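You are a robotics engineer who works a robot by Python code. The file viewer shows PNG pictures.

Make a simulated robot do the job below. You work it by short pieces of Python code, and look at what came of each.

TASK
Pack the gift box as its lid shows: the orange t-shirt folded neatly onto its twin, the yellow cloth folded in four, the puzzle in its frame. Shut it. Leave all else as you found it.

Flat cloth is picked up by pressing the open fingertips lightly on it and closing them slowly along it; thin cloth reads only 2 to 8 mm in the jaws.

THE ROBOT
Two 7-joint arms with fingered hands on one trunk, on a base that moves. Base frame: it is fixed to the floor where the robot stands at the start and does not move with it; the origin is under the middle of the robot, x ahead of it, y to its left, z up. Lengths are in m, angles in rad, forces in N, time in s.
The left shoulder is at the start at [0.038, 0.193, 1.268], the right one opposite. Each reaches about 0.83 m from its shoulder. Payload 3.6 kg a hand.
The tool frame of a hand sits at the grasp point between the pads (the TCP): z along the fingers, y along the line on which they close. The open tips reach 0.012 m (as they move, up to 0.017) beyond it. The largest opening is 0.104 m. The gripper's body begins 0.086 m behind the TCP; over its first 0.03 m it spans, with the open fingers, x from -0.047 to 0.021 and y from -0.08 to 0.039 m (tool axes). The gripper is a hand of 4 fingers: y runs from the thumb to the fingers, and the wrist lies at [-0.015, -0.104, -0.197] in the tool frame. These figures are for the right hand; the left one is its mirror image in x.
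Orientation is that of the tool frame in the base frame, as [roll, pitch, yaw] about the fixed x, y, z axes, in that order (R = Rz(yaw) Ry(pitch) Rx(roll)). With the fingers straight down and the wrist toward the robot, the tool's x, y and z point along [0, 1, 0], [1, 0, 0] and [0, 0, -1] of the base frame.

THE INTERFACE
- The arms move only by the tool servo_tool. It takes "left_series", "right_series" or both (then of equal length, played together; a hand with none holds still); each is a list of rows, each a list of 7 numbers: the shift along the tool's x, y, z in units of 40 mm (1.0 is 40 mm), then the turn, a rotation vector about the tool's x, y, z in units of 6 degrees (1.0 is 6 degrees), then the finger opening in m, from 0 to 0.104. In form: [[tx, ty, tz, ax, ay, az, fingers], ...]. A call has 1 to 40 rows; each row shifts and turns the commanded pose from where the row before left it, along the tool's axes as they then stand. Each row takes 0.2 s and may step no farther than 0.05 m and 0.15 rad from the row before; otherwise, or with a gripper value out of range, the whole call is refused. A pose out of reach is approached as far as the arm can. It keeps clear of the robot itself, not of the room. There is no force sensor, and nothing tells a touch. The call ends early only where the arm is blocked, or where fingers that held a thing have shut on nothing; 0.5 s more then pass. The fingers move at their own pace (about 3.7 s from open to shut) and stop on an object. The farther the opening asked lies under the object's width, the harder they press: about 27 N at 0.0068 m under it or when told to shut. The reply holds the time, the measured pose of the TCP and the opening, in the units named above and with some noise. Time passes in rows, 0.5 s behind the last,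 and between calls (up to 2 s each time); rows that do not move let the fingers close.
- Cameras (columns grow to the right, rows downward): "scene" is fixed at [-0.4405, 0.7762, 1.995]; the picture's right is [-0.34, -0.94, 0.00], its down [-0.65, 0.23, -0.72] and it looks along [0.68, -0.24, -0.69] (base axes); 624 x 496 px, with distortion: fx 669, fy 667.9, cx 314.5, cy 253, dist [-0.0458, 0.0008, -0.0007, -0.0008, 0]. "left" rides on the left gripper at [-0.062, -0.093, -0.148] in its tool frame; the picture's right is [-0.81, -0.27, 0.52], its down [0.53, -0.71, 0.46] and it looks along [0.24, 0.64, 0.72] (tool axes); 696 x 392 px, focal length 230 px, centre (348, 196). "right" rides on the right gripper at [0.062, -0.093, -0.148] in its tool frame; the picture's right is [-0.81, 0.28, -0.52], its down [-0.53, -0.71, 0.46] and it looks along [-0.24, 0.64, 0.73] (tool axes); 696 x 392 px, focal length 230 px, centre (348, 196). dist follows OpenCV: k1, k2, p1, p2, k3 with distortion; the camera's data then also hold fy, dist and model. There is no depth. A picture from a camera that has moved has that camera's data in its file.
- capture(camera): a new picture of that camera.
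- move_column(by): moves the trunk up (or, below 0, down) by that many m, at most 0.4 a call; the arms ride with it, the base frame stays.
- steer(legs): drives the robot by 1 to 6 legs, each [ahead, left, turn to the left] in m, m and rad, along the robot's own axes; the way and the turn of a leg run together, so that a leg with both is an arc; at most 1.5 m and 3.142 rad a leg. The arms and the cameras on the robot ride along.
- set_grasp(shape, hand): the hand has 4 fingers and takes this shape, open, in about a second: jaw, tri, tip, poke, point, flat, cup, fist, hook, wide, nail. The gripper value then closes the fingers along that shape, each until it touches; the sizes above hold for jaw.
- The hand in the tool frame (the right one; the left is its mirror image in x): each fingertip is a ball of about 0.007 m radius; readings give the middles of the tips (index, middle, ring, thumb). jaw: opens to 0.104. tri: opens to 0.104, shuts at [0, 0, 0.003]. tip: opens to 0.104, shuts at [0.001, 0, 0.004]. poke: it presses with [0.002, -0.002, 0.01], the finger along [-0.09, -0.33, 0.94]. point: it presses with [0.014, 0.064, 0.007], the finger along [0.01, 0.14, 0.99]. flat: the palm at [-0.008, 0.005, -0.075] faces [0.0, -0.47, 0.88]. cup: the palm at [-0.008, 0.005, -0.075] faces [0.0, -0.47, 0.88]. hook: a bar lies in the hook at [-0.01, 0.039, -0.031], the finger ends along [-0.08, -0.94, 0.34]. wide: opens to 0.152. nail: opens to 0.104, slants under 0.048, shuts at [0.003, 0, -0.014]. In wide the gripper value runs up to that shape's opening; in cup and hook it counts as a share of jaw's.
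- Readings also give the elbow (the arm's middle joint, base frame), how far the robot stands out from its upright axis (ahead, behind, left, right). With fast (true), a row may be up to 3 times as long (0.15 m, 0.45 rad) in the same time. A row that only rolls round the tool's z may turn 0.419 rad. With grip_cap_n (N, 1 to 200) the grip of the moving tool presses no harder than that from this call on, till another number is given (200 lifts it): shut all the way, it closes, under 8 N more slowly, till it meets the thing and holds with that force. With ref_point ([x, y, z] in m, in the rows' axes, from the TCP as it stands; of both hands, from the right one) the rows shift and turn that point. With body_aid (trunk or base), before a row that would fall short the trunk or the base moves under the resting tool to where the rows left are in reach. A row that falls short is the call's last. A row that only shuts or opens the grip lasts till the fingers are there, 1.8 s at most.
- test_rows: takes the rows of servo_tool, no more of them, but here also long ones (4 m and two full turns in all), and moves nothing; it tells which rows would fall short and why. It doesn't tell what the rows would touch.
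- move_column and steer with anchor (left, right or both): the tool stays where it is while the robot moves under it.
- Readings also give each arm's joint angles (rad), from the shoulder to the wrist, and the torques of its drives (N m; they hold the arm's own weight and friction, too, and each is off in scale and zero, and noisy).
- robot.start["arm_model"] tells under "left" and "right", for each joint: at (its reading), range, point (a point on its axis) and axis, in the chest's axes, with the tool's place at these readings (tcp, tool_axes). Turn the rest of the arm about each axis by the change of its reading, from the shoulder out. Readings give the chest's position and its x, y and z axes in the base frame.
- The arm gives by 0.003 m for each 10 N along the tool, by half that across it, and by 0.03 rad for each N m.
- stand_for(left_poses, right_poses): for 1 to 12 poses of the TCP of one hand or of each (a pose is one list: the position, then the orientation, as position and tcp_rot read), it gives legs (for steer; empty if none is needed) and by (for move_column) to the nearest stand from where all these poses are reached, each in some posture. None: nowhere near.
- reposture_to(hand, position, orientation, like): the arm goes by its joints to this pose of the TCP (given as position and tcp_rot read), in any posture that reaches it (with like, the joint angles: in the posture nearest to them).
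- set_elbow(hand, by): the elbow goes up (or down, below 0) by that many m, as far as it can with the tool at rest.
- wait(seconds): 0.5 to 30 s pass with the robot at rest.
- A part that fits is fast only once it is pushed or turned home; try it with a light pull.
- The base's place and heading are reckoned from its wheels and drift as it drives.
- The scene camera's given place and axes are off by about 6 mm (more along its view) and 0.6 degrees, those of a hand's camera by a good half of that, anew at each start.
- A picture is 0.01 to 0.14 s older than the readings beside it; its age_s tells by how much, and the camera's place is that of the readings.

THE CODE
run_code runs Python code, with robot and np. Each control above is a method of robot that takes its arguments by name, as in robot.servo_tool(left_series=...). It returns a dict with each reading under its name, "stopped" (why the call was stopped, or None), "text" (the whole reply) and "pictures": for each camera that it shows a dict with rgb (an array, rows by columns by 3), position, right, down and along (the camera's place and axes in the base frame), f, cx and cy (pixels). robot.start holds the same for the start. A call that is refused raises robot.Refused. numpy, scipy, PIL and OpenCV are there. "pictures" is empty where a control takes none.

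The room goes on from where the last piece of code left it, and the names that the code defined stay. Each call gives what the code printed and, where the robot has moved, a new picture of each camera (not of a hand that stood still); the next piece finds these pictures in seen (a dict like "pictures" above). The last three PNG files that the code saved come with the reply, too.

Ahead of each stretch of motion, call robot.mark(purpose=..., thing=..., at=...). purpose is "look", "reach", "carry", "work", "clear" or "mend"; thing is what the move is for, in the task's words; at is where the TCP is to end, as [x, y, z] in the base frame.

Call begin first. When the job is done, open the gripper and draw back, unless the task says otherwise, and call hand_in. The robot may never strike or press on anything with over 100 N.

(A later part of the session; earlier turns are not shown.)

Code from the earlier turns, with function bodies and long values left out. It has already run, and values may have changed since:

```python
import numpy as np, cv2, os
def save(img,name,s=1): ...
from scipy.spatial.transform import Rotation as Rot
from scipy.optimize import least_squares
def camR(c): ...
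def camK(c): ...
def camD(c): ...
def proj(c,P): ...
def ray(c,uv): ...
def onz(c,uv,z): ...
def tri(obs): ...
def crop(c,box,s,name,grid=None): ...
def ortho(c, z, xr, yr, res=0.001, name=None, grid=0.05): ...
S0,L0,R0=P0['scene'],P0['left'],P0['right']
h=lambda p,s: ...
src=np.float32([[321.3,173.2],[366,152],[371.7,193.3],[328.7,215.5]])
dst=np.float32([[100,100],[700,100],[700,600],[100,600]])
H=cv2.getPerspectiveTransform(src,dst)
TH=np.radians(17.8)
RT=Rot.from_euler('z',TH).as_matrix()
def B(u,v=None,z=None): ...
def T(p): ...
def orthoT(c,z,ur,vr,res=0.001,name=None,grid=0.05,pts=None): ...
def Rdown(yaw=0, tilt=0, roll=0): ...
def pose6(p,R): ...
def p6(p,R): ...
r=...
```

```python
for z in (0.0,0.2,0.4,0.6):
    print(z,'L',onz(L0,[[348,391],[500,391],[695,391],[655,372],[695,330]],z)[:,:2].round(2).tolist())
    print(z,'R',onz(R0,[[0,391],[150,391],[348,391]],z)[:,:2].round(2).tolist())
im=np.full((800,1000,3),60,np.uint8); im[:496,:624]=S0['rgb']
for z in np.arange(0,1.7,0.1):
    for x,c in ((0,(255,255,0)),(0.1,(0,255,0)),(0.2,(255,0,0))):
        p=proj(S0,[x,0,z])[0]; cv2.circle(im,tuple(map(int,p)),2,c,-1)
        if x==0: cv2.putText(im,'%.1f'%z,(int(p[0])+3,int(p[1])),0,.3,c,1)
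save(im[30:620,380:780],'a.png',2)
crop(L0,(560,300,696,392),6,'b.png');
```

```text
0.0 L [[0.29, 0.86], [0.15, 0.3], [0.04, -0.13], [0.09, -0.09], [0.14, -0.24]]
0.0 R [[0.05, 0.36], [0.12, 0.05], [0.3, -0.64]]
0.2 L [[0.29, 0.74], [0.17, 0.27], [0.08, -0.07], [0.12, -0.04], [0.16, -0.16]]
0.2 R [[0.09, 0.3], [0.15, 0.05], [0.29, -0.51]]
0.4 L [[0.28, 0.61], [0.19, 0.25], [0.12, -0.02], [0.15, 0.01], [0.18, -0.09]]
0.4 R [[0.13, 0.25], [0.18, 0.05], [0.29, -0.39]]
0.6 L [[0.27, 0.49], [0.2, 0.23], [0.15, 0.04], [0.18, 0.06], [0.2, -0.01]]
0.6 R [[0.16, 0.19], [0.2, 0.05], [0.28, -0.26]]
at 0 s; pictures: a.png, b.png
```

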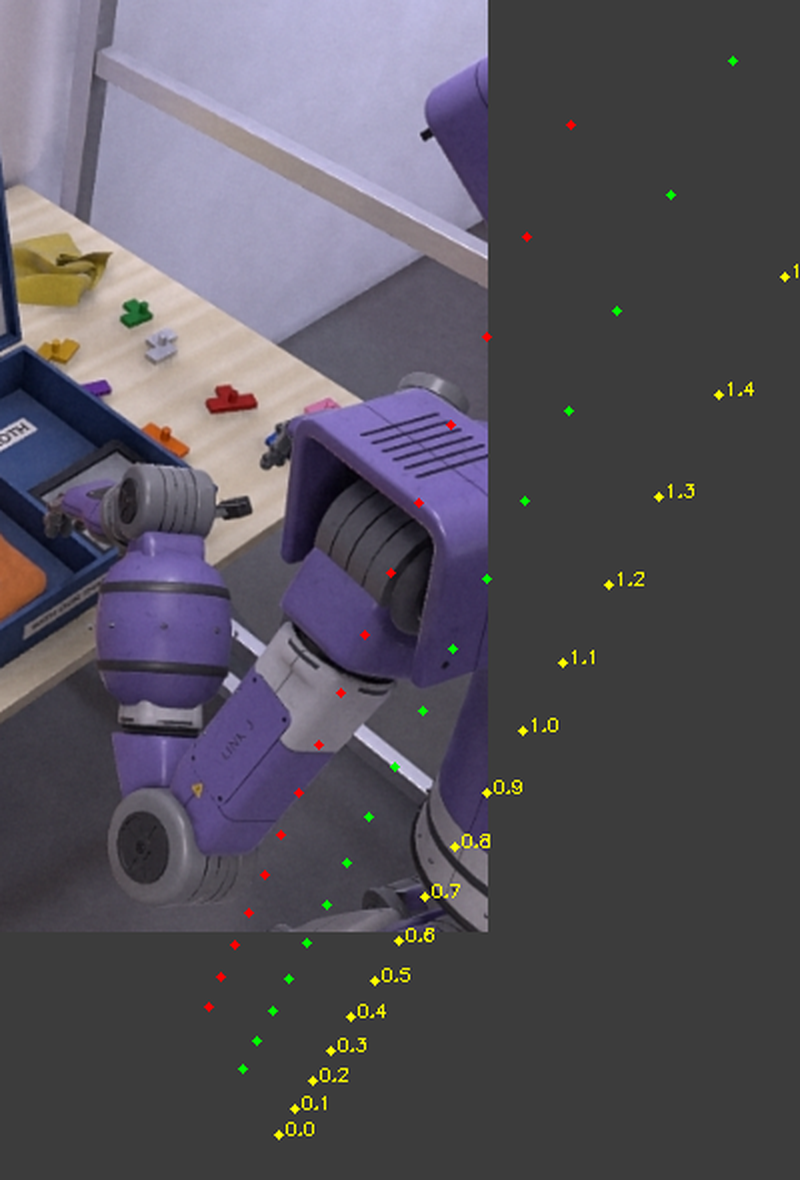

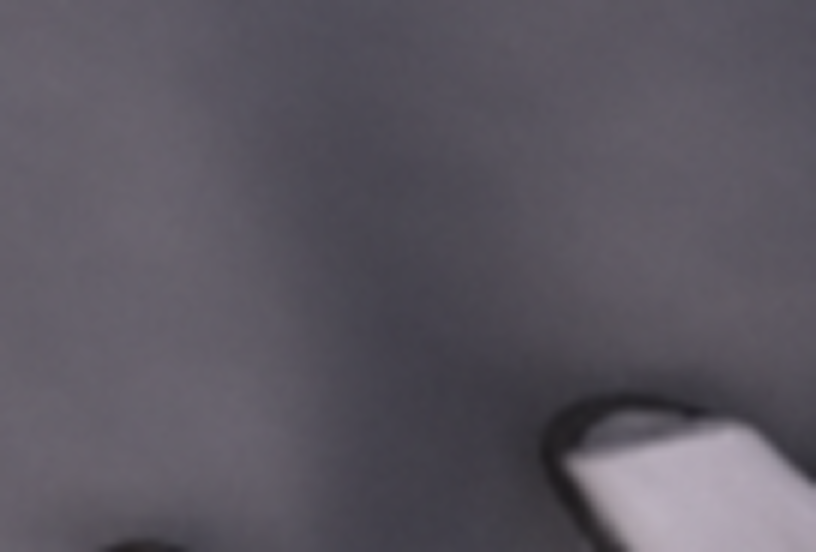

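```python
from scipy.spatial.transform import Slerp
LAST=dict(robot.start); LOG=[]; PICS=[]
CMD={}
def meas(hd,r=None):
    r=r or LAST
    return T(r[hd+'_position']), RT.T@Rot.from_euler('xyz',r[hd+'_tcp_rot']).as_matrix()
def sync(hd=None):
    for k in ([hd] if hd else ['left','right']):
        p,R=meas(k); g=CMD[k][2] if k in CMD else 0.104
        CMD[k]=[p,R,g]
sync()
def upd(r):
    global LAST
    if 'left_position' in r: LAST=r
    LOG.append({k:v for k,v in r.items() if k!='pictures'})
    if r.get('stopped'): print('STOPPED:',r['stopped'])
    return r
def base():
    x,y,a=LAST['robot x, y, heading']; p=T([x,y,0]); return np.array([p[0],p[1],np.degrees(a-TH)])
def show():
    for k in ('left','right'):
        p,R=meas(k); c=CMD[k]
        print(k,'p',p,'err',((p-c[0])*1000).round(1),'rot err',np.degrees(Rot.from_matrix(R@c[1].T).as_rotvec()).round(1),'w',LAST[k+'_width'],'elbow',T(LAST[k+'_elbow']).round(3),'q',np.round(LAST[k+'_joint angles'],2))
    print('t',LAST['t'],'base',base(),'chest',T(LAST['chest position']),'pitch %.1f'%np.degrees(np.arcsin(-LAST['chest axes'][0][2])),LAST['trunk travel left (down, up)'],LAST['stands out'])
def leg_to(u,v,hdeg):
    b=base(); a=np.radians(b[2]); d=np.array([u-b[0],v-b[1]]); d=np.array([[np.cos(a),np.sin(a)],[-np.sin(a),np.cos(a)]])@d
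    t=np.radians(hdeg-b[2])
    if abs(t)>1e-3:
        V=np.array([[np.sin(t),-(1-np.cos(t))],[1-np.cos(t),np.sin(t)]])/t; d=np.linalg.solve(V,d)
    return [float(d[0]),float(d[1]),float(t)]
def cap(*names):
    out=[]
    for n in names:
        c=robot.capture(camera=n)['pictures'][n]; PICS.append((n,c,LAST)); out.append(c)
    return out if len(out)>1 else out[0]
robot.mark(purpose='reach',thing='orange t-shirt',at=B(0.57,0.9,0.946).tolist())
lg=leg_to(0.22,0.66,0); print(lg)
r=upd(robot.steer(legs=[lg])); sync(); show(); print(r['text'])
```

```text
[0.1150368457440876, 0.6875169765299359, 0.30966860685499065]
left p [0.5625 0.8954 0.9455] err [0. 0. 0.] rot err [0. 0. 0.] w 0.1037 elbow [0.226 0.998 0.993] q [ 0.08  0.49  0.08  2.5   0.37 -1.6   0.34]
right p [0.5719 0.6479 0.9486] err [0. 0. 0.] rot err [0. 0. 0.] w 0.1037 elbow [0.336 0.449 0.966] q [ 0.5   0.12 -0.79  2.3  -0.25 -1.9   0.69]
t 6.3 base [0.2168 0.6563 0.019 ] chest [0.2354 0.6574 1.2735] pitch 16.9 [-0.491, 0.045] [0.43, 0.26, 0.41, 0.28]
t: 6.3
left_position: [0.2618, 1.0245, 0.9455]
left_tcp_rot: [-3.142, 0.002, 1.88]
left_width: 0.1037
left_shape: jaw
left_fingertips: [[-0.0059, 0.0585, 0.0034], [0.0101, 0.0579, 0.0032], [0.0278, 0.0598, -0.0005], [0.0, -0.0587, 0.0022]]
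left_joint angles: [0.084, 0.489, 0.075, 2.498, 0.374, -1.595, 0.344]
left_joint torques: [2.58, 6.55, 2.93, 4.21, -0.07, 0.62, 0.06]
left_elbow: [-0.09, 1.019, 0.993]
right_position: [0.3465, 0.7917, 0.9486]
right_tcp_rot: [-3.14, 0.004, 1.878]
right_width: 0.1037
right_shape: jaw
right_fingertips: [[0.0056, 0.058, 0.0021], [-0.0113, 0.0588, 0.0047], [-0.0276, 0.0587, 0.0004], [0.0001, -0.0596, 0.0019]]
right_joint angles: [0.496, 0.115, -0.792, 2.302, -0.251, -1.899, 0.688]
right_joint torques: [6.27, -3.59, 1.07, 5.12, -0.38, 0.43, 0.24]
right_elbow: [0.183, 0.53, 0.966]
trunk travel left (down, up): [-0.491, 0.045]
robot x, y, heading: [0.0058, 0.6912, 0.311]
stands out: [0.43, 0.26, 0.41, 0.28]
chest position: [0.0232, 0.6979, 1.2735]
chest axes: [[0.9115, 0.2902, -0.2914], [-0.3034, 0.9529, -0.0004], [0.2775, 0.0887, 0.9566]]
at 6 s; pictures: scene, right, left
```

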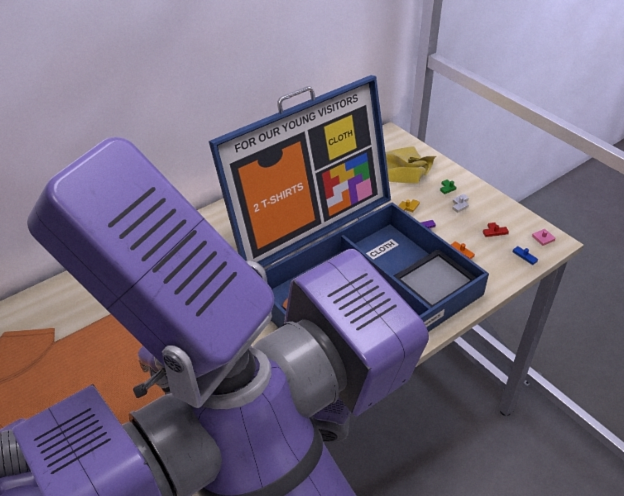

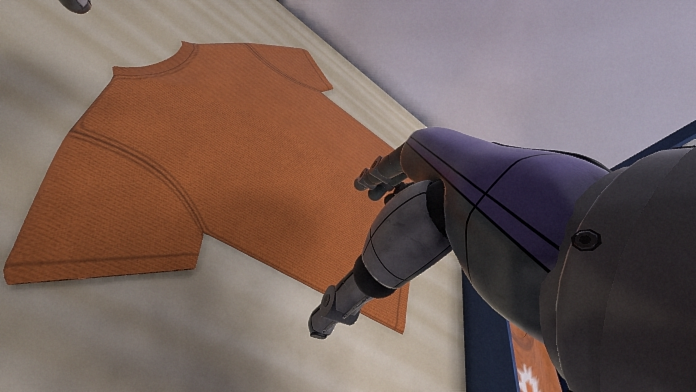

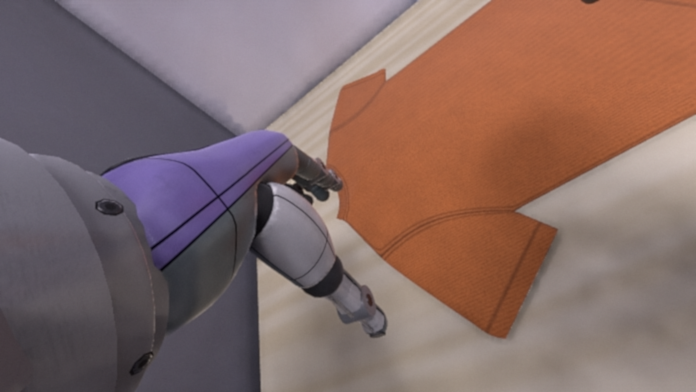

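```python
S1,L1,R1=seen['scene'],seen['left'],seen['right']
a=orthoT(L1,0.807,(0.38,1.1),(0.35,1.25),0.0012); b=orthoT(R1,0.807,(0.38,1.1),(0.35,1.25),0.0012)
save(np.hstack([a,b]),'a.png')
for k,o in {'slvNtop':[(L1,(503,337)),(R1,(8,284))],'slvNlow':[(L1,(557.5,229)),(R1,(196,268))],'armN':[(L1,(516,210.5)),(R1,(203,233))],
 'slvFlow':[(L1,(385,69)),(R1,(333,89))],'slvFtop':[(L1,(342,86)),(R1,(306,49))],'collarN':[(L1,(338,218)),(R1,(113,66.5))]}.items():
    p,r=tri(o); print(k,T(p),r)
orthoT(S1,0.815,(0.38,1.15),(-0.5,0.1),0.0007,'b.png')
crop(R1,(0,180,240,320),6,'c.png');
```

```text
slvNtop [0.4741 0.8386 0.8085] [ 0.1846  0.3566  0.093  -0.33  ]
slvNlow [0.5359 0.7385 0.8083] [-0.2112 -0.3576 -0.153   0.4192]
armN [0.5693 0.7545 0.8114] [-0.113  -0.1792 -0.083   0.2016]
slvFlow [0.991  0.7372 0.8032] [-0.1589 -0.1826 -0.1405  0.2   ]
slvFtop [1.0419 0.8377 0.8114] [-0.3449 -0.386  -0.2819  0.3853]
collarN [0.6964 0.9589 0.811 ] [-0.9265 -1.2347 -0.5569  1.0045]
at 6 s; pictures: a.png, b.png, c.png
```

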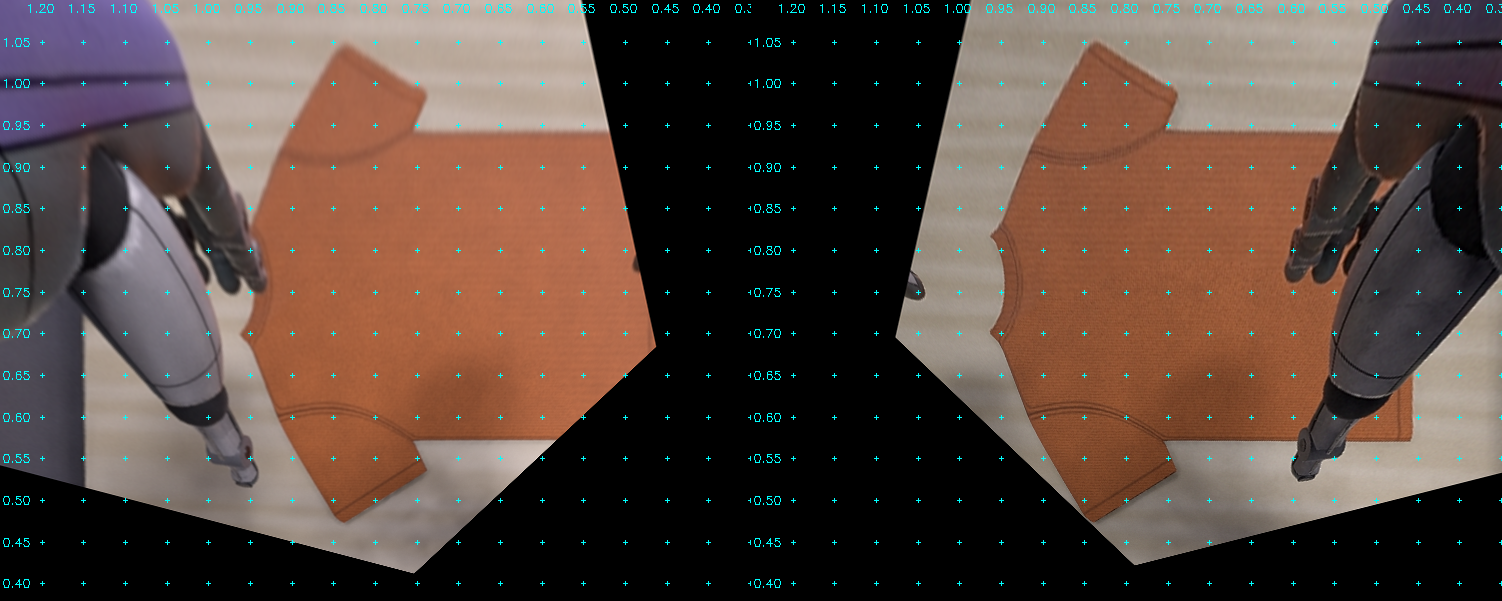

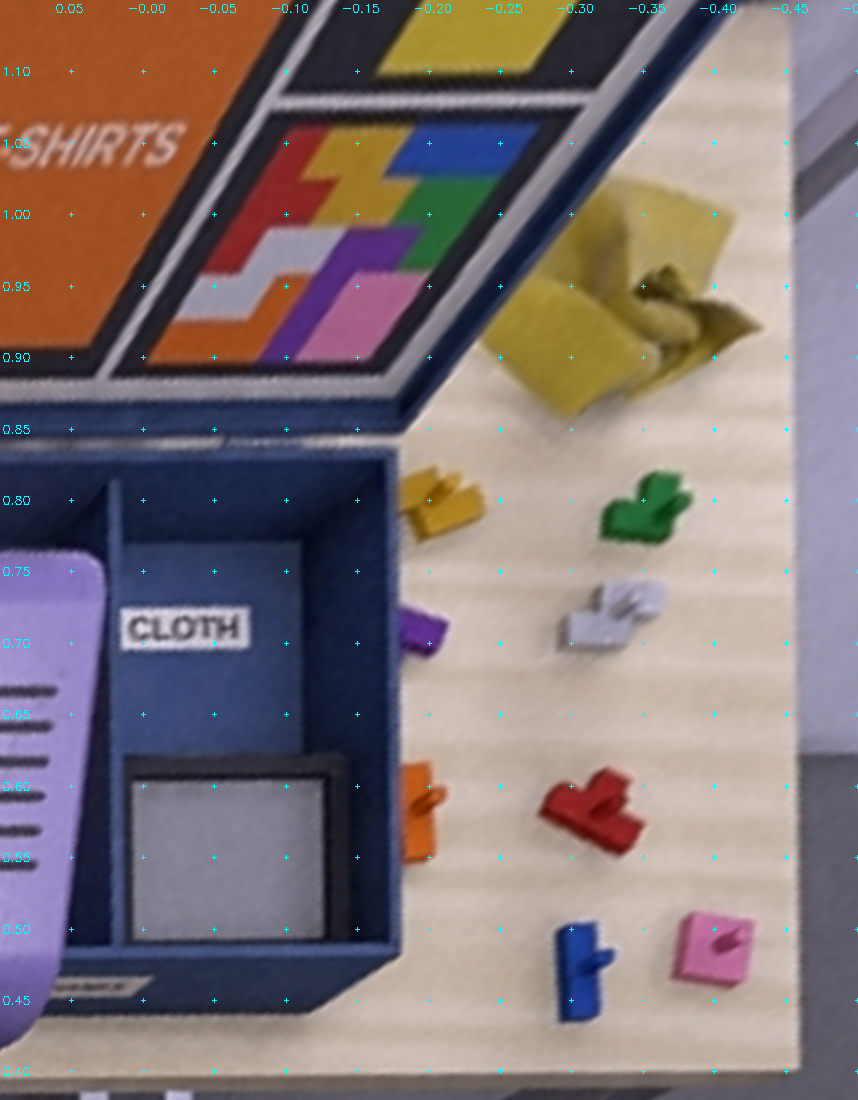

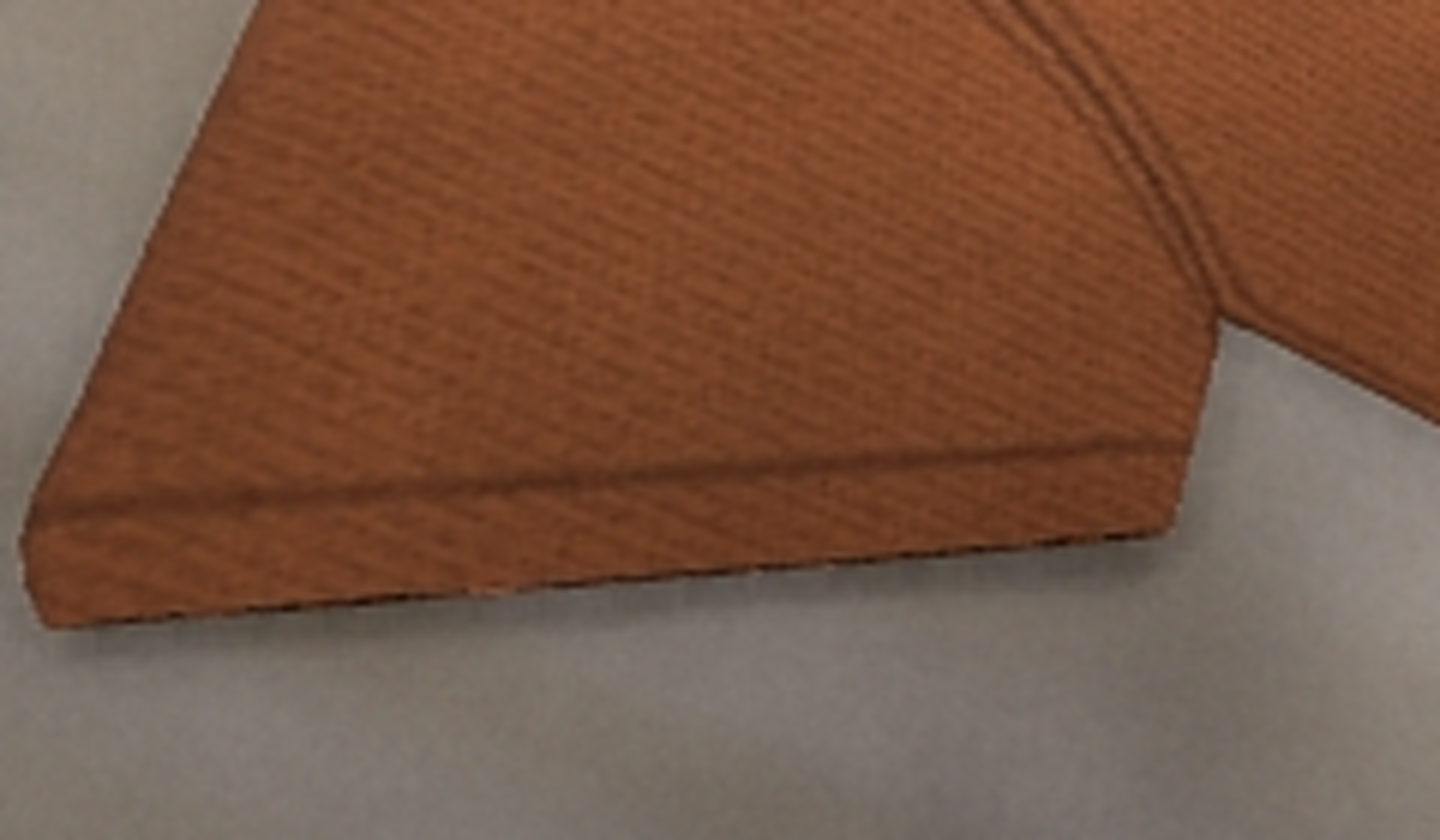

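```python
from scipy.interpolate import PchipInterpolator, CubicSpline
def rows_from(hd,poses,start=None):
    p,R,g=start or CMD[hd]; rows=[]
    for q,Q,w in poses:
        d=R.T@(np.array(q)-p); a=Rot.from_matrix(R.T@Q).as_rotvec()
        rows.append([*map(float,d/0.04),*map(float,np.degrees(a)/6),float(np.clip(w,0,0.152))]); p,R=np.array(q),Q
    return rows
def ease(n,k=0.3):
    t=(np.arange(n)+0.5)/n; v=np.minimum(1,np.minimum(t,1-t)/k+0.12) if k>0 else np.ones(n)
    s=np.cumsum(v); return s/s[-1]
def spline(start,keys,n,k=0.3,knots=None):
    # keys: list of (p,R,g); smooth path through them
    K=[start]+list(keys); Ps=np.array([x[0] for x in K],float); Rs=Rot.from_matrix([x[1] for x in K]); G=np.array([x[2] for x in K],float)
    if knots is None:
        d=np.linalg.norm(np.diff(Ps,axis=0),axis=1)+0.15*(Rs[:-1].inv()*Rs[1:]).magnitude()+1e-4
        knots=np.r_[0,np.cumsum(d)]
    s=np.array(knots,float)/knots[-1]; t=np.clip(ease(n,k),0,1)
    P=PchipInterpolator(s,Ps)(t); Q=Slerp(s,Rs)(t).as_matrix(); W=np.interp(t,s,G)
    return [(P[i],Q[i],W[i]) for i in range(n)]
def nsteps(start,keys,v=0.03,w=0.10):
    for n in range(2,200):
        ps=[start]+spline(start,keys,n)
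        if all(np.linalg.norm(ps[i+1][0]-np.array(ps[i][0]))<=v and Rot.from_matrix(ps[i][1].T@ps[i+1][1]).magnitude()<=w for i in range(n)): return n
def test(left=None,right=None,starts=None):
    kw={}
    for hd,ps in (('left',left),('right',right)):
        if ps:
            if len(ps)>40:
                idx=np.unique(np.linspace(0,len(ps)-1,40).round().astype(int)); ps=[ps[i] for i in idx]
            kw[hd+'_series']=rows_from(hd,ps)
    r=robot.test_rows(**kw); print(r['text']); return r
def run(left=None,right=None,**kw0):
    n=len(left or right)
    for i in range(0,n,40):
        kw=dict(kw0)
        for hd,ps in (('left',left),('right',right)):
            if ps: kw[hd+'_series']=rows_from(hd,ps[i:i+40])
        r=upd(robot.servo_tool(**kw))
        for hd,ps in (('left',left),('right',right)):
            if ps:
                e=ps[i:i+40][-1]; CMD[hd]=[np.array(e[0],float),e[1],float(e[2])]
        for k,c in r['pictures'].items(): PICS.append((k,c,r))
        if r['stopped']:
            print(r['text'][:600]); return r
    return r
def plan(left=None,right=None,v=0.03,w=0.10,nmin=0,k=0.3):
    n=max([nmin]+[nsteps(CMD[hd],ks,v,w) for hd,ks in (('left',left),('right',right)) if ks])
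    return dict(left=spline(CMD['left'],left,n,k) if left else None,right=spline(CMD['right'],right,n,k) if right else None)
def go(left=None,right=None,v=0.03,w=0.10,nmin=0,**kw): return run(**plan(left,right,v,w,nmin),**kw)
def V(*a): return np.array(a,float)
def mark(purpose,thing,p): robot.mark(purpose=purpose,thing=thing,at=[float(x) for x in B(p)])
AM=robot.start['arm_model']
def fk(hd,q):
    m=AM[hd]; R=np.eye(3); t=np.zeros(3); J=[]
    for i in range(7):
        a=np.array(m['axis'][i]); a=a/np.linalg.norm(a); c=np.array(m['point'][i]); J.append(R@c+t)
        Ri=Rot.from_rotvec(a*(q[i]-m['at'][i])).as_matrix(); t=t+R@(c-Ri@c); R=R@Ri
    A=np.array(m['tool_axes']).T; U,S,Vt=np.linalg.svd(A)
    return R@np.array(m['tcp'])+t,R@(U@Vt),np.array(J)
def chest(r=None):
    r=r or LAST; return T(r['chest position']),RT.T@np.array(r['chest axes']).T
def ik(hd,p,R,q0=None,ch=None,wq=0.002):
    cp,cR=ch or chest(); q0=np.array(LAST[hd+'_joint angles'] if q0 is None else q0,float); rg=np.array(AM[hd]['range'])
    def f(q):
        a,A,J=fk(hd,q); return np.r_[cp+cR@a-p,0.2*Rot.from_matrix(cR@A@R.T).as_rotvec(),wq*(q-q0)]
    r=least_squares(f,np.clip(q0,rg[:,0]+.03,rg[:,1]-.03),bounds=(rg[:,0]+.02,rg[:,1]-.02))
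    J=fk(hd,r.x)[2]@cR.T+cp
    return r.x,np.linalg.norm(r.fun[:6]),J
D0=Rdown()
test(left=[(V(0.51,0.836,0.85),D0,.04),(V(0.51,0.836,0.82),D0,.04),(V(0.47,0.836,0.83),D0,.04),(V(0.43,0.836,0.84),D0,.04),(V(0.41,0.836,0.85),D0,.04),(V(0.46,0.836,0.92),D0,.04),(V(0.57,0.836,0.96),D0,.04),(V(0.73,0.836,0.83),Rdown(0,-20),.04)],
     right=[(V(0.6,0.48,0.85),D0,.04),(V(0.6,0.48,0.82),D0,.04),(V(0.56,0.48,0.83),D0,.04),(V(0.52,0.48,0.84),D0,.04),(V(0.5,0.48,0.85),D0,.04),(V(0.53,0.48,0.87),D0,.04),(V(0.57,0.48,0.88),D0,.04),(V(0.64,0.48,0.83),Rdown(0,-20),.04)])
for u in (0.51,0.45,0.42):
    q,e,J=ik('left',V(u,0.836,0.82),D0); print(u,q,e,J[3],J[6])
```

```text
left hand would fall short: row 5, 6, 7, 8 (row 5: joint 4 at its end (1 is at the shoulder); short by 0.024 m and 0.0 rad; another posture of the arm reaches the last pose; with body_aid the robot looks for a place from which the rows are in reach)
left fingertips at the last pose, as now bent (base frame): [[0.492, 1.029, 0.807], [0.487, 1.046, 0.806], [0.484, 1.063, 0.81], [0.386, 1.002, 0.848]]
right fingertips at the last pose, as now bent (base frame): [[0.512, 0.674, 0.807], [0.517, 0.658, 0.806], [0.524, 0.643, 0.81], [0.409, 0.635, 0.848]]
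0.51 [-0.2237  0.3238 -0.1707  2.3266 -0.0372 -1.1403  0.3806] 3.1939040972259636e-05 [0.1326 0.9447 0.9952] [0.4387 0.8511 0.9733]
0.45 [-0.4637  0.3032 -0.1431  2.424  -0.11   -1.0152  0.3819] 4.527636609818652e-05 [0.0703 0.9395 1.0308] [0.3787 0.8511 0.9733]
0.42 [-0.5903  0.2775 -0.1255  2.456  -0.1451 -0.9287  0.3712] 5.311846727954303e-05 [0.0403 0.9324 1.0548] [0.3487 0.8511 0.9733]
at 6 s; pictures: scene
```

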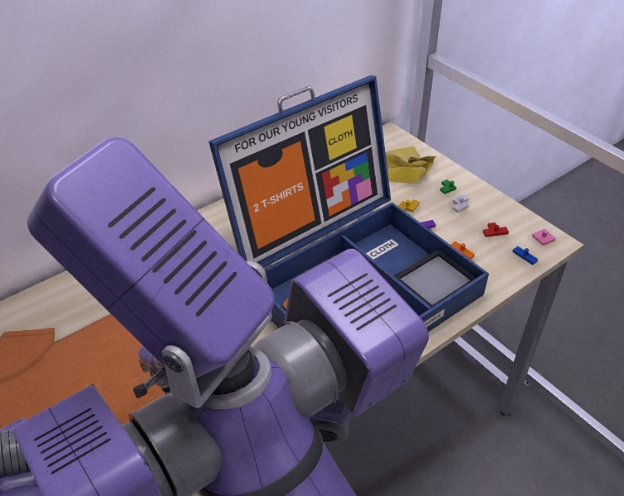

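```python
mark('reach','orange t-shirt',V(0.514,0.832,0.832))
pl=plan(left=[(V(0.52,0.836,0.875),D0,.05),(V(0.514,0.832,0.832),D0,.04)],right=[(V(0.604,0.49,0.875),D0,.05),(V(0.608,0.478,0.832),D0,.04)],nmin=12)
test(**pl)
r=run(**pl); show(); print(LAST['left_fingertips'],LAST['right_fingertips'],LAST['left_joint torques'],LAST['right_joint torques'])
```

```text
left hand would fall short: row 3, 5 (row 3: joint 4 at its end (1 is at the shoulder); short by 0.015 m and 0.0 rad; another posture of the arm reaches the last pose; with body_aid the robot looks for a place from which the rows are in reach)
left fingertips at the last pose, as now bent (base frame): [[0.292, 0.961, 0.829], [0.288, 0.977, 0.828], [0.283, 0.994, 0.832], [0.179, 0.931, 0.83]]
right fingertips at the last pose, as now bent (base frame): [[0.486, 0.664, 0.829], [0.492, 0.648, 0.828], [0.497, 0.632, 0.832], [0.377, 0.623, 0.83]]
left p [0.5558 0.8842 0.938 ] err [ 41.8  52.2 106. ] rot err [-0.1 -0.  -0.1] w 0.094 elbow [0.218 0.992 0.991] q [ 0.06  0.47  0.04  2.51  0.32 -1.58  0.35]
right p [0.5807 0.5978 0.9438] err [-27.3 119.8 111.8] rot err [-0.1  0.1 -0.2] w 0.0937 elbow [0.324 0.41  0.967] q [ 0.45  0.23 -0.65  2.36 -0.13 -1.84  0.64]
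t 7.4 base [0.2168 0.6561 0.019 ] chest [0.235  0.6566 1.2735] pitch 16.9 [-0.491, 0.045] [0.44, 0.26, 0.4, 0.32]
[[-0.006, 0.0494, 0.0047], [0.0109, 0.0535, 0.004], [0.0267, 0.0523, -0.0002], [0.0004, -0.0488, 0.004]] [[0.0056, 0.0531, 0.0041], [-0.0113, 0.0542, 0.0047], [-0.027, 0.0535, -0.0001], [-0.0002, -0.0534, 0.0026]] [2.44, 6.2, 2.9, 4.44, -0.11, 0.58, 0.04] [6.12, -2.25, 0.98, 5.08, -0.42, 0.41, 0.28]
at 7 s; pictures: scene, right, left
```

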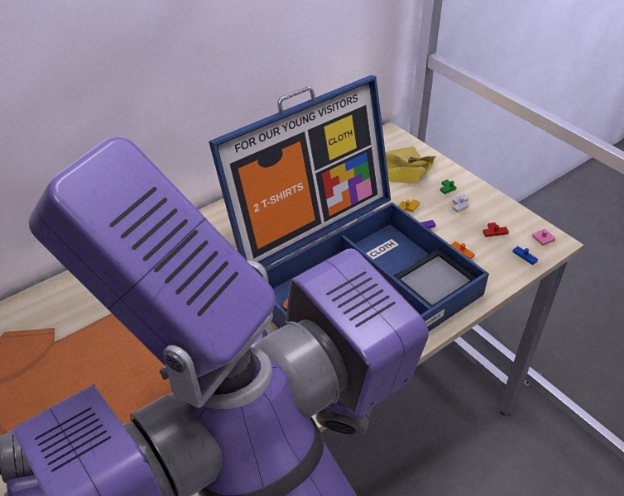

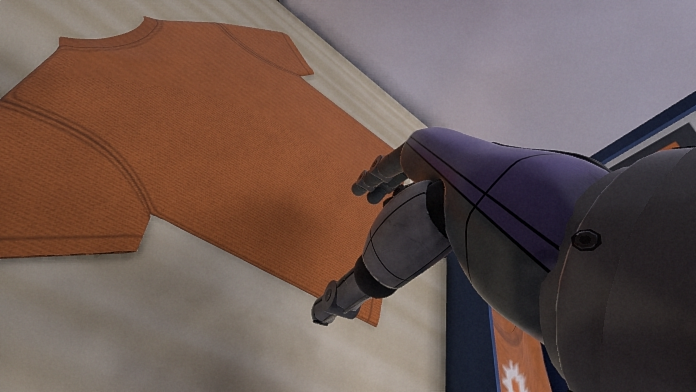

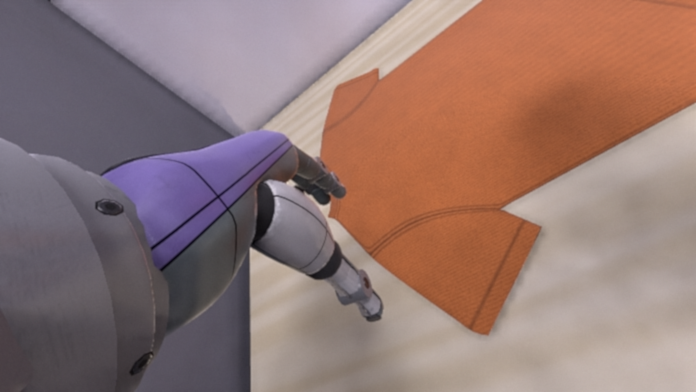

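```python
print(r['text'][:500]); print({k:v for k,v in r.items() if k not in robot.start})
def test(left=None,right=None,quiet=False):
    kw={}
    for hd,ps in (('left',left),('right',right)):
        if ps:
            if len(ps)>40:
                idx=np.unique(np.linspace(0,len(ps)-1,40).round().astype(int)); ps=[ps[i] for i in idx]
            kw[hd+'_series']=rows_from(hd,ps)
    r=robot.test_rows(**kw); t=[l for l in r['text'].split('\n') if 'fingertips at the last' not in l]
    ok='short' not in ' '.join(t)
    if not quiet or not ok: print('TEST:',' | '.join(t))
    return ok
_run=run
def run(left=None,right=None,force=False,**kw):
    if not force and not test(left,right,True): raise RuntimeError('path would fall short; nothing moved')
    r=_run(left,right,**kw)
    for hd,ps in (('left',left),('right',right)):
        if ps and np.linalg.norm(meas(hd)[0]-CMD[hd][0])>0.012:
            print('OFF',hd,meas(hd)[0],CMD[hd][0],r['text'][:300]); raise RuntimeError('ended off the aim')
    return r
sync(); CMD['left'][1]=meas('left')[1]; CMD['left'][2]=CMD['right'][2]=0.094
pl=plan(left=[(V(0.55,0.866,0.88),D0,.06),(V(0.514,0.832,0.832),D0,.04)],right=[(V(0.604,0.49,0.875),D0,.05),(V(0.608,0.478,0.832),D0,.04)],nmin=10)
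r=run(**pl); show(); print(LAST['left_fingertips'],LAST['right_fingertips'],LAST['left_joint torques'],LAST['right_joint torques'])
```

```text
t: 7.4
left_position: [0.2589, 1.0118, 0.938]
left_tcp_rot: [-3.142, 0.002, 1.88]
left_width: 0.094
left_shape: jaw
left_fingertips: [[-0.006, 0.0494, 0.0047], [0.0109, 0.0535, 0.004], [0.0267, 0.0523, -0.0002], [0.0004, -0.0488, 0.004]]
left_joint angles: [0.058, 0.469, 0.037, 2.512, 0.321, -1.58, 0.354]
left_joint torques: [2.44, 6.2, 2.9, 4.44, -0.11, 0.58, 0.04]
left_elbow: [-0.096, 1.011, 0.991]
left hand out of reach, approached as far as the arm can: row 3 (row 3: joint 4 at its end (1 is
{'left hand out of reach, approached as far as the arm can': 'row 3 (row 3: joint 4 at its end (1 is at the shoulder); short by 0.015 m and 0.0 rad)', "left joints allow a turn about the tool's z of": [4.363, 0.0], "right joints allow a turn about the tool's z of": [0.524, -4.538]}
left p [0.5136 0.8316 0.8324] err [-0.4 -0.4  0.4] rot err [-0.  -0.  -0.1] w 0.0386 elbow [0.139 0.943 0.992] q [-0.2   0.32 -0.18  2.36 -0.03 -1.2   0.38]
right p [0.6078 0.4777 0.8319] err [-0.2 -0.3 -0.1] rot err [-0.2  0.1 -0.2] w 0.0369 elbow [0.254 0.323 0.988] q [ 0.2   0.5  -0.36  2.12  0.1  -1.26  0.57]
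t 9.9 base [0.2167 0.6562 0.019 ] chest [0.2349 0.6567 1.2736] pitch 16.9 [-0.491, 0.045] [0.46, 0.26, 0.35, 0.4]
[[-0.0059, 0.0253, 0.0038], [0.0104, 0.0267, 0.0046], [0.027, 0.0279, 0.0003], [0.0006, -0.0289, 0.0033]] [[0.0056, 0.0255, 0.0038], [-0.0108, 0.026, 0.0045], [-0.0273, 0.0284, -0.0002], [0.0004, -0.0238, 0.0029]] [0.26, 2.47, 1.52, 5.32, -0.05, 0.55, 0.03] [4.53, 2.78, 2.59, 6.12, -0.37, 0.52, 0.28]
at 10 s; pictures: scene, right, left
```

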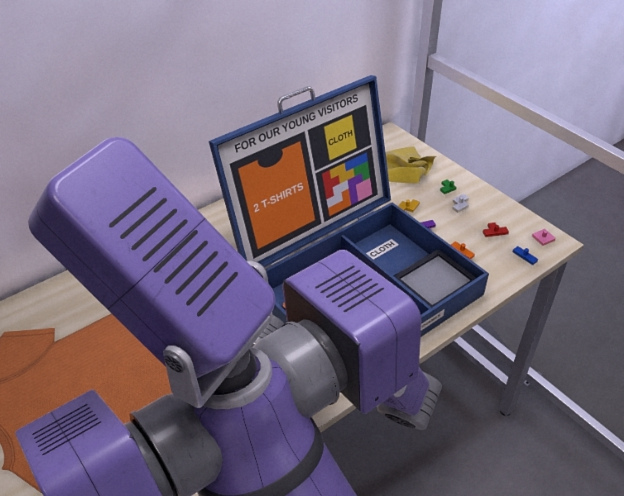

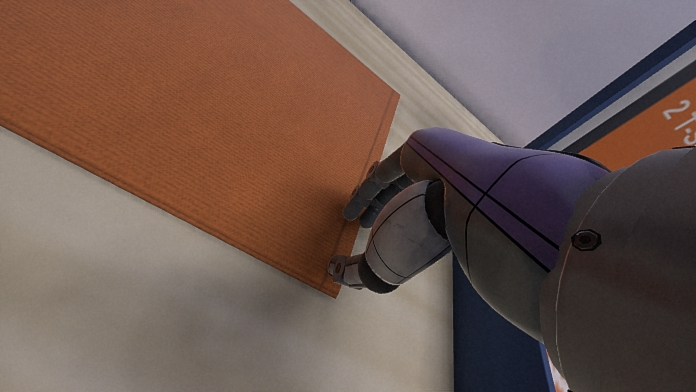

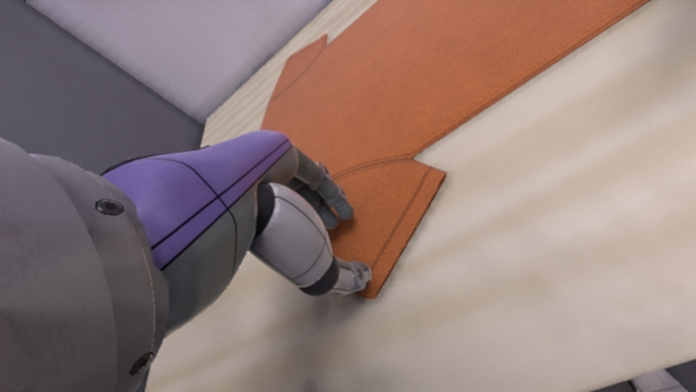

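```python
L2,R2=seen['left'],seen['right']
a=orthoT(L2,0.808,(0.42,0.65),(0.70,0.95),0.0004,grid=0.02); b=orthoT(R2,0.808,(0.52,0.75),(0.40,0.65),0.0004,grid=0.02)
save(np.hstack([a,b]),'a.png')
for k,o in {'slvNtop':[(L1,(503,337)),(R1,(8,284)),(L2,(373,298.5))],'slvNlow':[(L1,(557.5,229)),(R1,(196,268)),(L2,(446.5,172))],
 'hemN':[(R1,(404,333)),(R2,(336,298.5))],'armN':[(L1,(516,210.5)),(R1,(203,233)),(L2,(414.5,158))]}.items():
    p,r=tri(o); print(k,T(p),r)
def tipsT(hd,r=None):
    r=r or LAST; p,R=meas(hd,r); return p+np.array(r[hd+'_fingertips'])@R.T
def drawtips(c,hd,box,s,extra=None):
    im=crop(c,box,s,None)
    for P in tipsT(hd):
        q=proj(c,B(P))[0]; rad=0.007*c['f']/((B(P)-c['position'])@c['along'])
        cv2.circle(im,(int((q[0]-box[0]+.5)*s),int((q[1]-box[1]+.5)*s)),int(rad*s),(0,255,0),1)
    return im
save(np.hstack([drawtips(L2,'left',(290,170,410,320),6),drawtips(R2,'right',(290,170,410,320),6)]),'b.png')
```

```text
Traceback (most recent call last):
  File "code12", line 4, in <module>
    save(np.hstack([a,b]),'a.png')
         ~~~~~~~~~^^^^^^^
ValueError: all the input array dimensions except for the concatenation axis must match exactly, but along dimension 0, the array at index 0 has size 576 and the array at index 1 has size 575
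at 10 s; pictures: none, as the robot has not moved
```

```python
def hs(*ims):
    H=max(i.shape[0] for i in ims); return np.hstack([np.pad(i,((0,H-i.shape[0]),(0,4),(0,0))) for i in ims])
def vs(*ims):
    W=max(i.shape[1] for i in ims); return np.vstack([np.pad(i,((0,4),(0,W-i.shape[1]),(0,0))) for i in ims])
save(hs(a,b),'a.png')
for k,o in {'slvNtop':[(L1,(503,337)),(R1,(8,284)),(L2,(373,298.5))],'slvNlow':[(L1,(557.5,229)),(R1,(196,268)),(L2,(446.5,172))],
 'hemN':[(R1,(404,333)),(R2,(336,298.5))],'armN':[(L1,(516,210.5)),(R1,(203,233)),(L2,(414.5,158))]}.items():
    p,r=tri(o); print(k,T(p),r)
def tipsT(hd,r=None):
    r=r or LAST; p,R=meas(hd,r); return p+np.array(r[hd+'_fingertips'])@R.T
def drawtips(c,hd,box,s,extra=None):
    im=crop(c,box,s,None)
    for P in tipsT(hd):
        q=proj(c,B(P))[0]; rad=0.007*c['f']/((B(P)-c['position'])@c['along'])
        cv2.circle(im,(int((q[0]-box[0]+.5)*s),int((q[1]-box[1]+.5)*s)),int(rad*s),(0,255,0),1)
    return im
save(hs(drawtips(L2,'left',(290,170,410,320),6),drawtips(R2,'right',(290,170,410,320),6)),'b.png')
```

```text
slvNtop [0.4738 0.8392 0.8066] [-0.1981  0.9249  0.1428  0.084  -0.0267 -0.6364]
slvNlow [0.5359 0.7388 0.8086] [-0.4726 -0.2772 -0.4419  0.2506  0.4557 -0.24  ]
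hemN [0.5696 0.4628 0.8135] [-0.5906  1.0899  0.3173 -0.585 ]
armN [0.5701 0.7536 0.8071] [ 0.1393  0.3882  1.0301  1.3047 -1.4971  0.0369]
at 10 s; pictures: a.png, b.png
```

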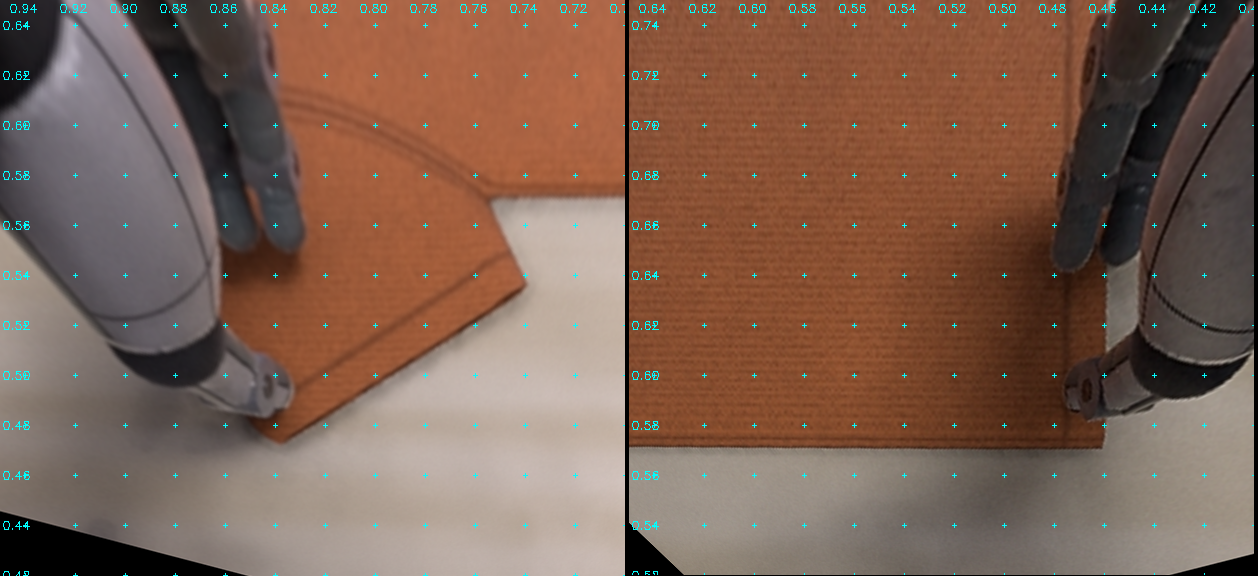

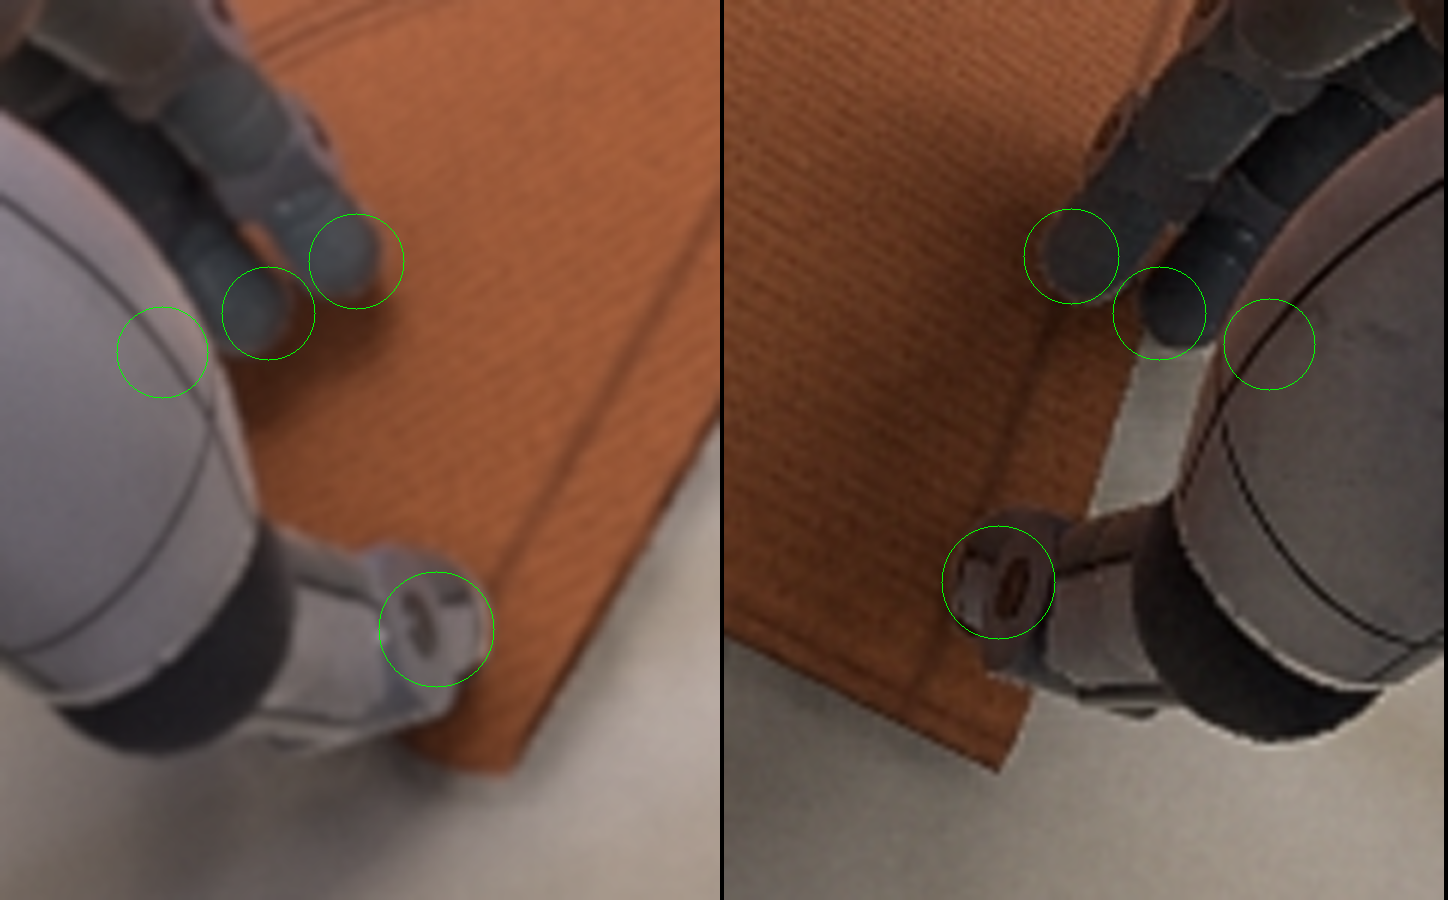

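```python
def jac(hd,r=None):
    r=r or LAST; q=np.array(r[hd+'_joint angles']); cp,cR=chest(r); p0=fk(hd,q)[0]
    return np.array([cR@(fk(hd,q+1e-4*np.eye(7)[i])[0]-p0)/1e-4 for i in range(7)]).T
def force(hd,ref,r=None):
    r=r or LAST; dt=np.array(r[hd+'_joint torques'])-np.array(ref[hd+'_joint torques'])
    return -np.linalg.lstsq(jac(hd,r).T,dt,rcond=None)[0]   # force on the hand, table axes
def brief(ref=None,hands=('left','right')):
    for k in hands:
        p,R=meas(k); print(k,p,'err',((p-CMD[k][0])*1000).round(1),'w',LAST[k+'_width'],'F',force(k,ref).round(1) if ref else '','tipz',(tipsT(k)[:,2]-0.007).round(4))
ref=LAST
for z in (0.819,0.816):
    go(left=[(V(0.513,0.831,z),D0,.04)],right=[(V(0.607,0.48,z),D0,.04)],v=0.006); brief(ref)
```

```text
left [0.5136 0.8306 0.8192] err [ 0.6 -0.4  0.2] w 0.0401 F [ 0.9 -0.7 -0.4] tipz [0.8076 0.8076 0.8119 0.8089]
right [0.6071 0.4801 0.8192] err [0.1 0.1 0.2] w 0.0392 F [-0.7 -0.2  0.5] tipz [0.8079 0.8084 0.8124 0.8094]
left [0.5135 0.8309 0.8166] err [ 0.5 -0.1  0.6] w 0.0401 F [ 0.5  0.2 -0. ] tipz [0.805  0.805  0.8093 0.8063]
right [0.6072 0.48   0.8161] err [ 0.2 -0.   0.1] w 0.0392 F [-0.5 -0.2  0.7] tipz [0.8048 0.8053 0.8094 0.8063]
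at 12 s; pictures: scene, right, left
```

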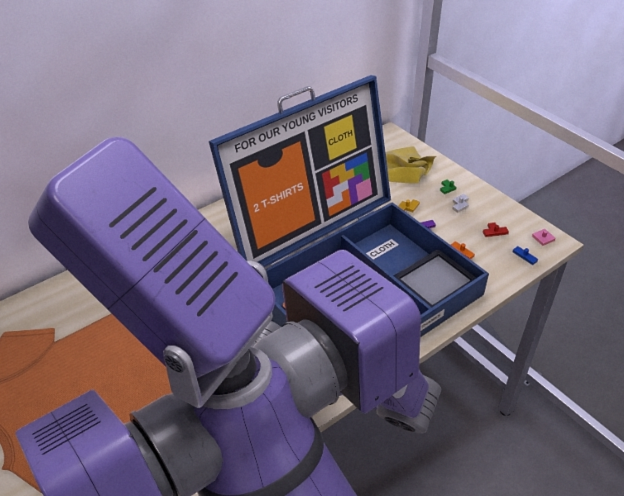

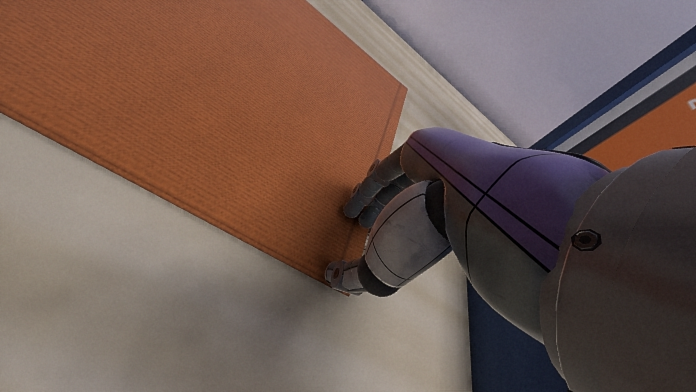

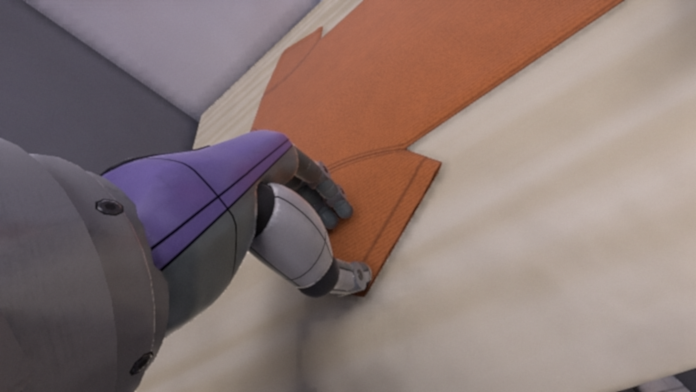

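```python
ref=LAST
zz={'left':0.816,'right':0.816}; done={'left':False,'right':False}
for i in range(4):
    kw={}
    for hd in zz:
        if not done[hd]:
            zz[hd]-=0.002; p=CMD[hd][0].copy(); p[2]=zz[hd]; kw[hd]=[(p,D0,.04)]
    run(**kw); brief(ref)
    for hd in zz:
        if force(hd,ref)[2]>2.5: done[hd]=True
    if all(done.values()): break
print(LAST['left_fingertips'],LAST['right_fingertips'])
```

```text
left [0.5135 0.8309 0.8147] err [ 0.5 -0.1  0.7] w 0.0401 F [0.1 0.1 0.2] tipz [0.8031 0.8031 0.8074 0.8044]
right [0.6072 0.48   0.8142] err [ 0.2 -0.   0.2] w 0.0392 F [ 1.1 -0.  -0.2] tipz [0.803  0.8034 0.8075 0.8044]
left [0.5137 0.8308 0.8136] err [ 0.7 -0.2  1.6] w 0.0402 F [0.  0.4 2.1] tipz [0.8021 0.802  0.8063 0.8033]
right [0.6073 0.48   0.8133] err [0.3 0.  1.3] w 0.0395 F [ 0.1 -0.5  2.7] tipz [0.8021 0.8033 0.8066 0.803 ]
left [0.5137 0.8306 0.8131] err [ 0.7 -0.4  3.1] w 0.0411 F [-0.2 -0.   4. ] tipz [0.8016 0.8016 0.8058 0.8027]
right [0.6071 0.4802 0.8135] err [0.1 0.2 1.5] w 0.039 F [1.3 0.7 2.2] tipz [0.8023 0.8023 0.8068 0.8032]
[[-0.0064, 0.0271, 0.0046], [0.0104, 0.0267, 0.0046], [0.027, 0.0279, 0.0003], [0.0006, -0.0289, 0.0033]] [[0.006, 0.027, 0.0042], [-0.0114, 0.0267, 0.0043], [-0.0273, 0.0284, -0.0002], [-0.0001, -0.0284, 0.0033]]
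at 13 s; pictures: scene, left
```

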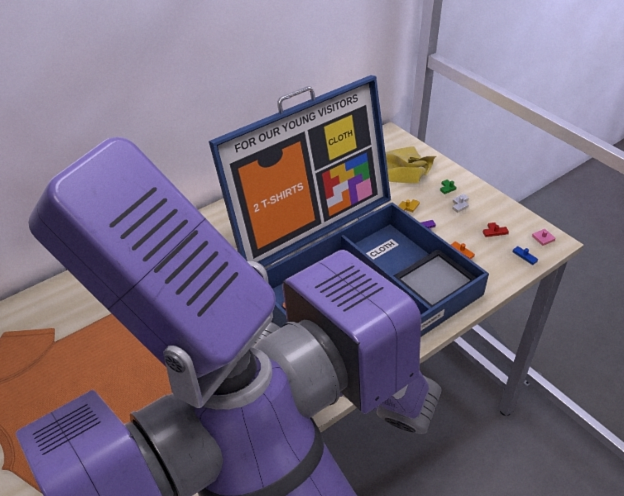

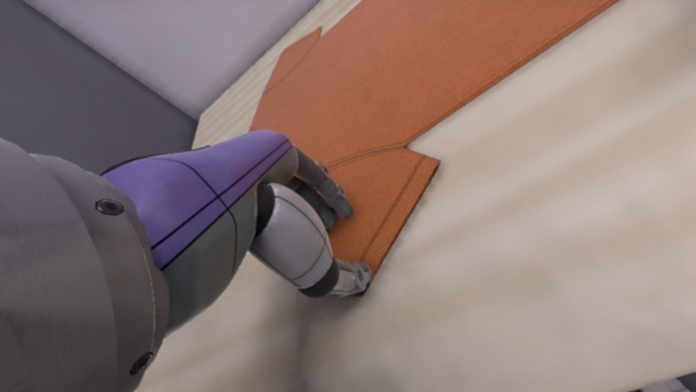

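```python
mark('work','orange t-shirt',V(0.513,0.831,0.811))
ws=list(np.arange(0.036,0.011,-0.004))+[0,0,0,0]
r=run(left=[(V(0.513,0.831,0.811),D0,w) for w in ws],right=[(V(0.607,0.48,0.811),D0,w) for w in ws]); brief(ref)
print(LAST['left_fingertips'],LAST['right_fingertips'])
def both(box=(250,110,470,330),s=3.4,name='a.png'):
    l=[c for k,c,_ in PICS if k=='left'][-1]; rr=[c for k,c,_ in PICS if k=='right'][-1]
    save(hs(crop(l,box,s,None),crop(rr,box,s,None)),name)
both()
```

```text
left [0.5132 0.8305 0.8132] err [ 0.2 -0.5  2.2] w 0.0064 F [ 0.9 -1.5  2.2] tipz [0.802  0.8032 0.8064 0.808 ]
right [0.6075 0.48   0.8127] err [ 0.5 -0.   1.7] w 0.0052 F [0.2 0.3 3.3] tipz [0.8024 0.8034 0.8056 0.8067]
[[-0.0007, 0.0123, 0.0042], [0.0113, 0.009, 0.003], [0.0269, 0.0053, -0.0002], [-0.0018, -0.0004, -0.0018]] [[0.0124, 0.0077, 0.0033], [-0.0114, 0.0072, 0.0023], [-0.0266, 0.0051, 0.0002], [0.0024, 0.0001, -0.001]]
Traceback (most recent call last):
  File "code16", line 9, in <module>
    both()
    ~~~~^^
  File "code16", line 7, in both
    l=[c for k,c,_ in PICS if k=='left'][-1]; rr=[c for k,c,_ in PICS if k=='right'][-1]
      ~~~~~~~~~~~~~~~~~~~~~~~~~~~~~~~~~~^^^^
IndexError: list index out of range
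at 17 s; pictures: scene, right, left
```

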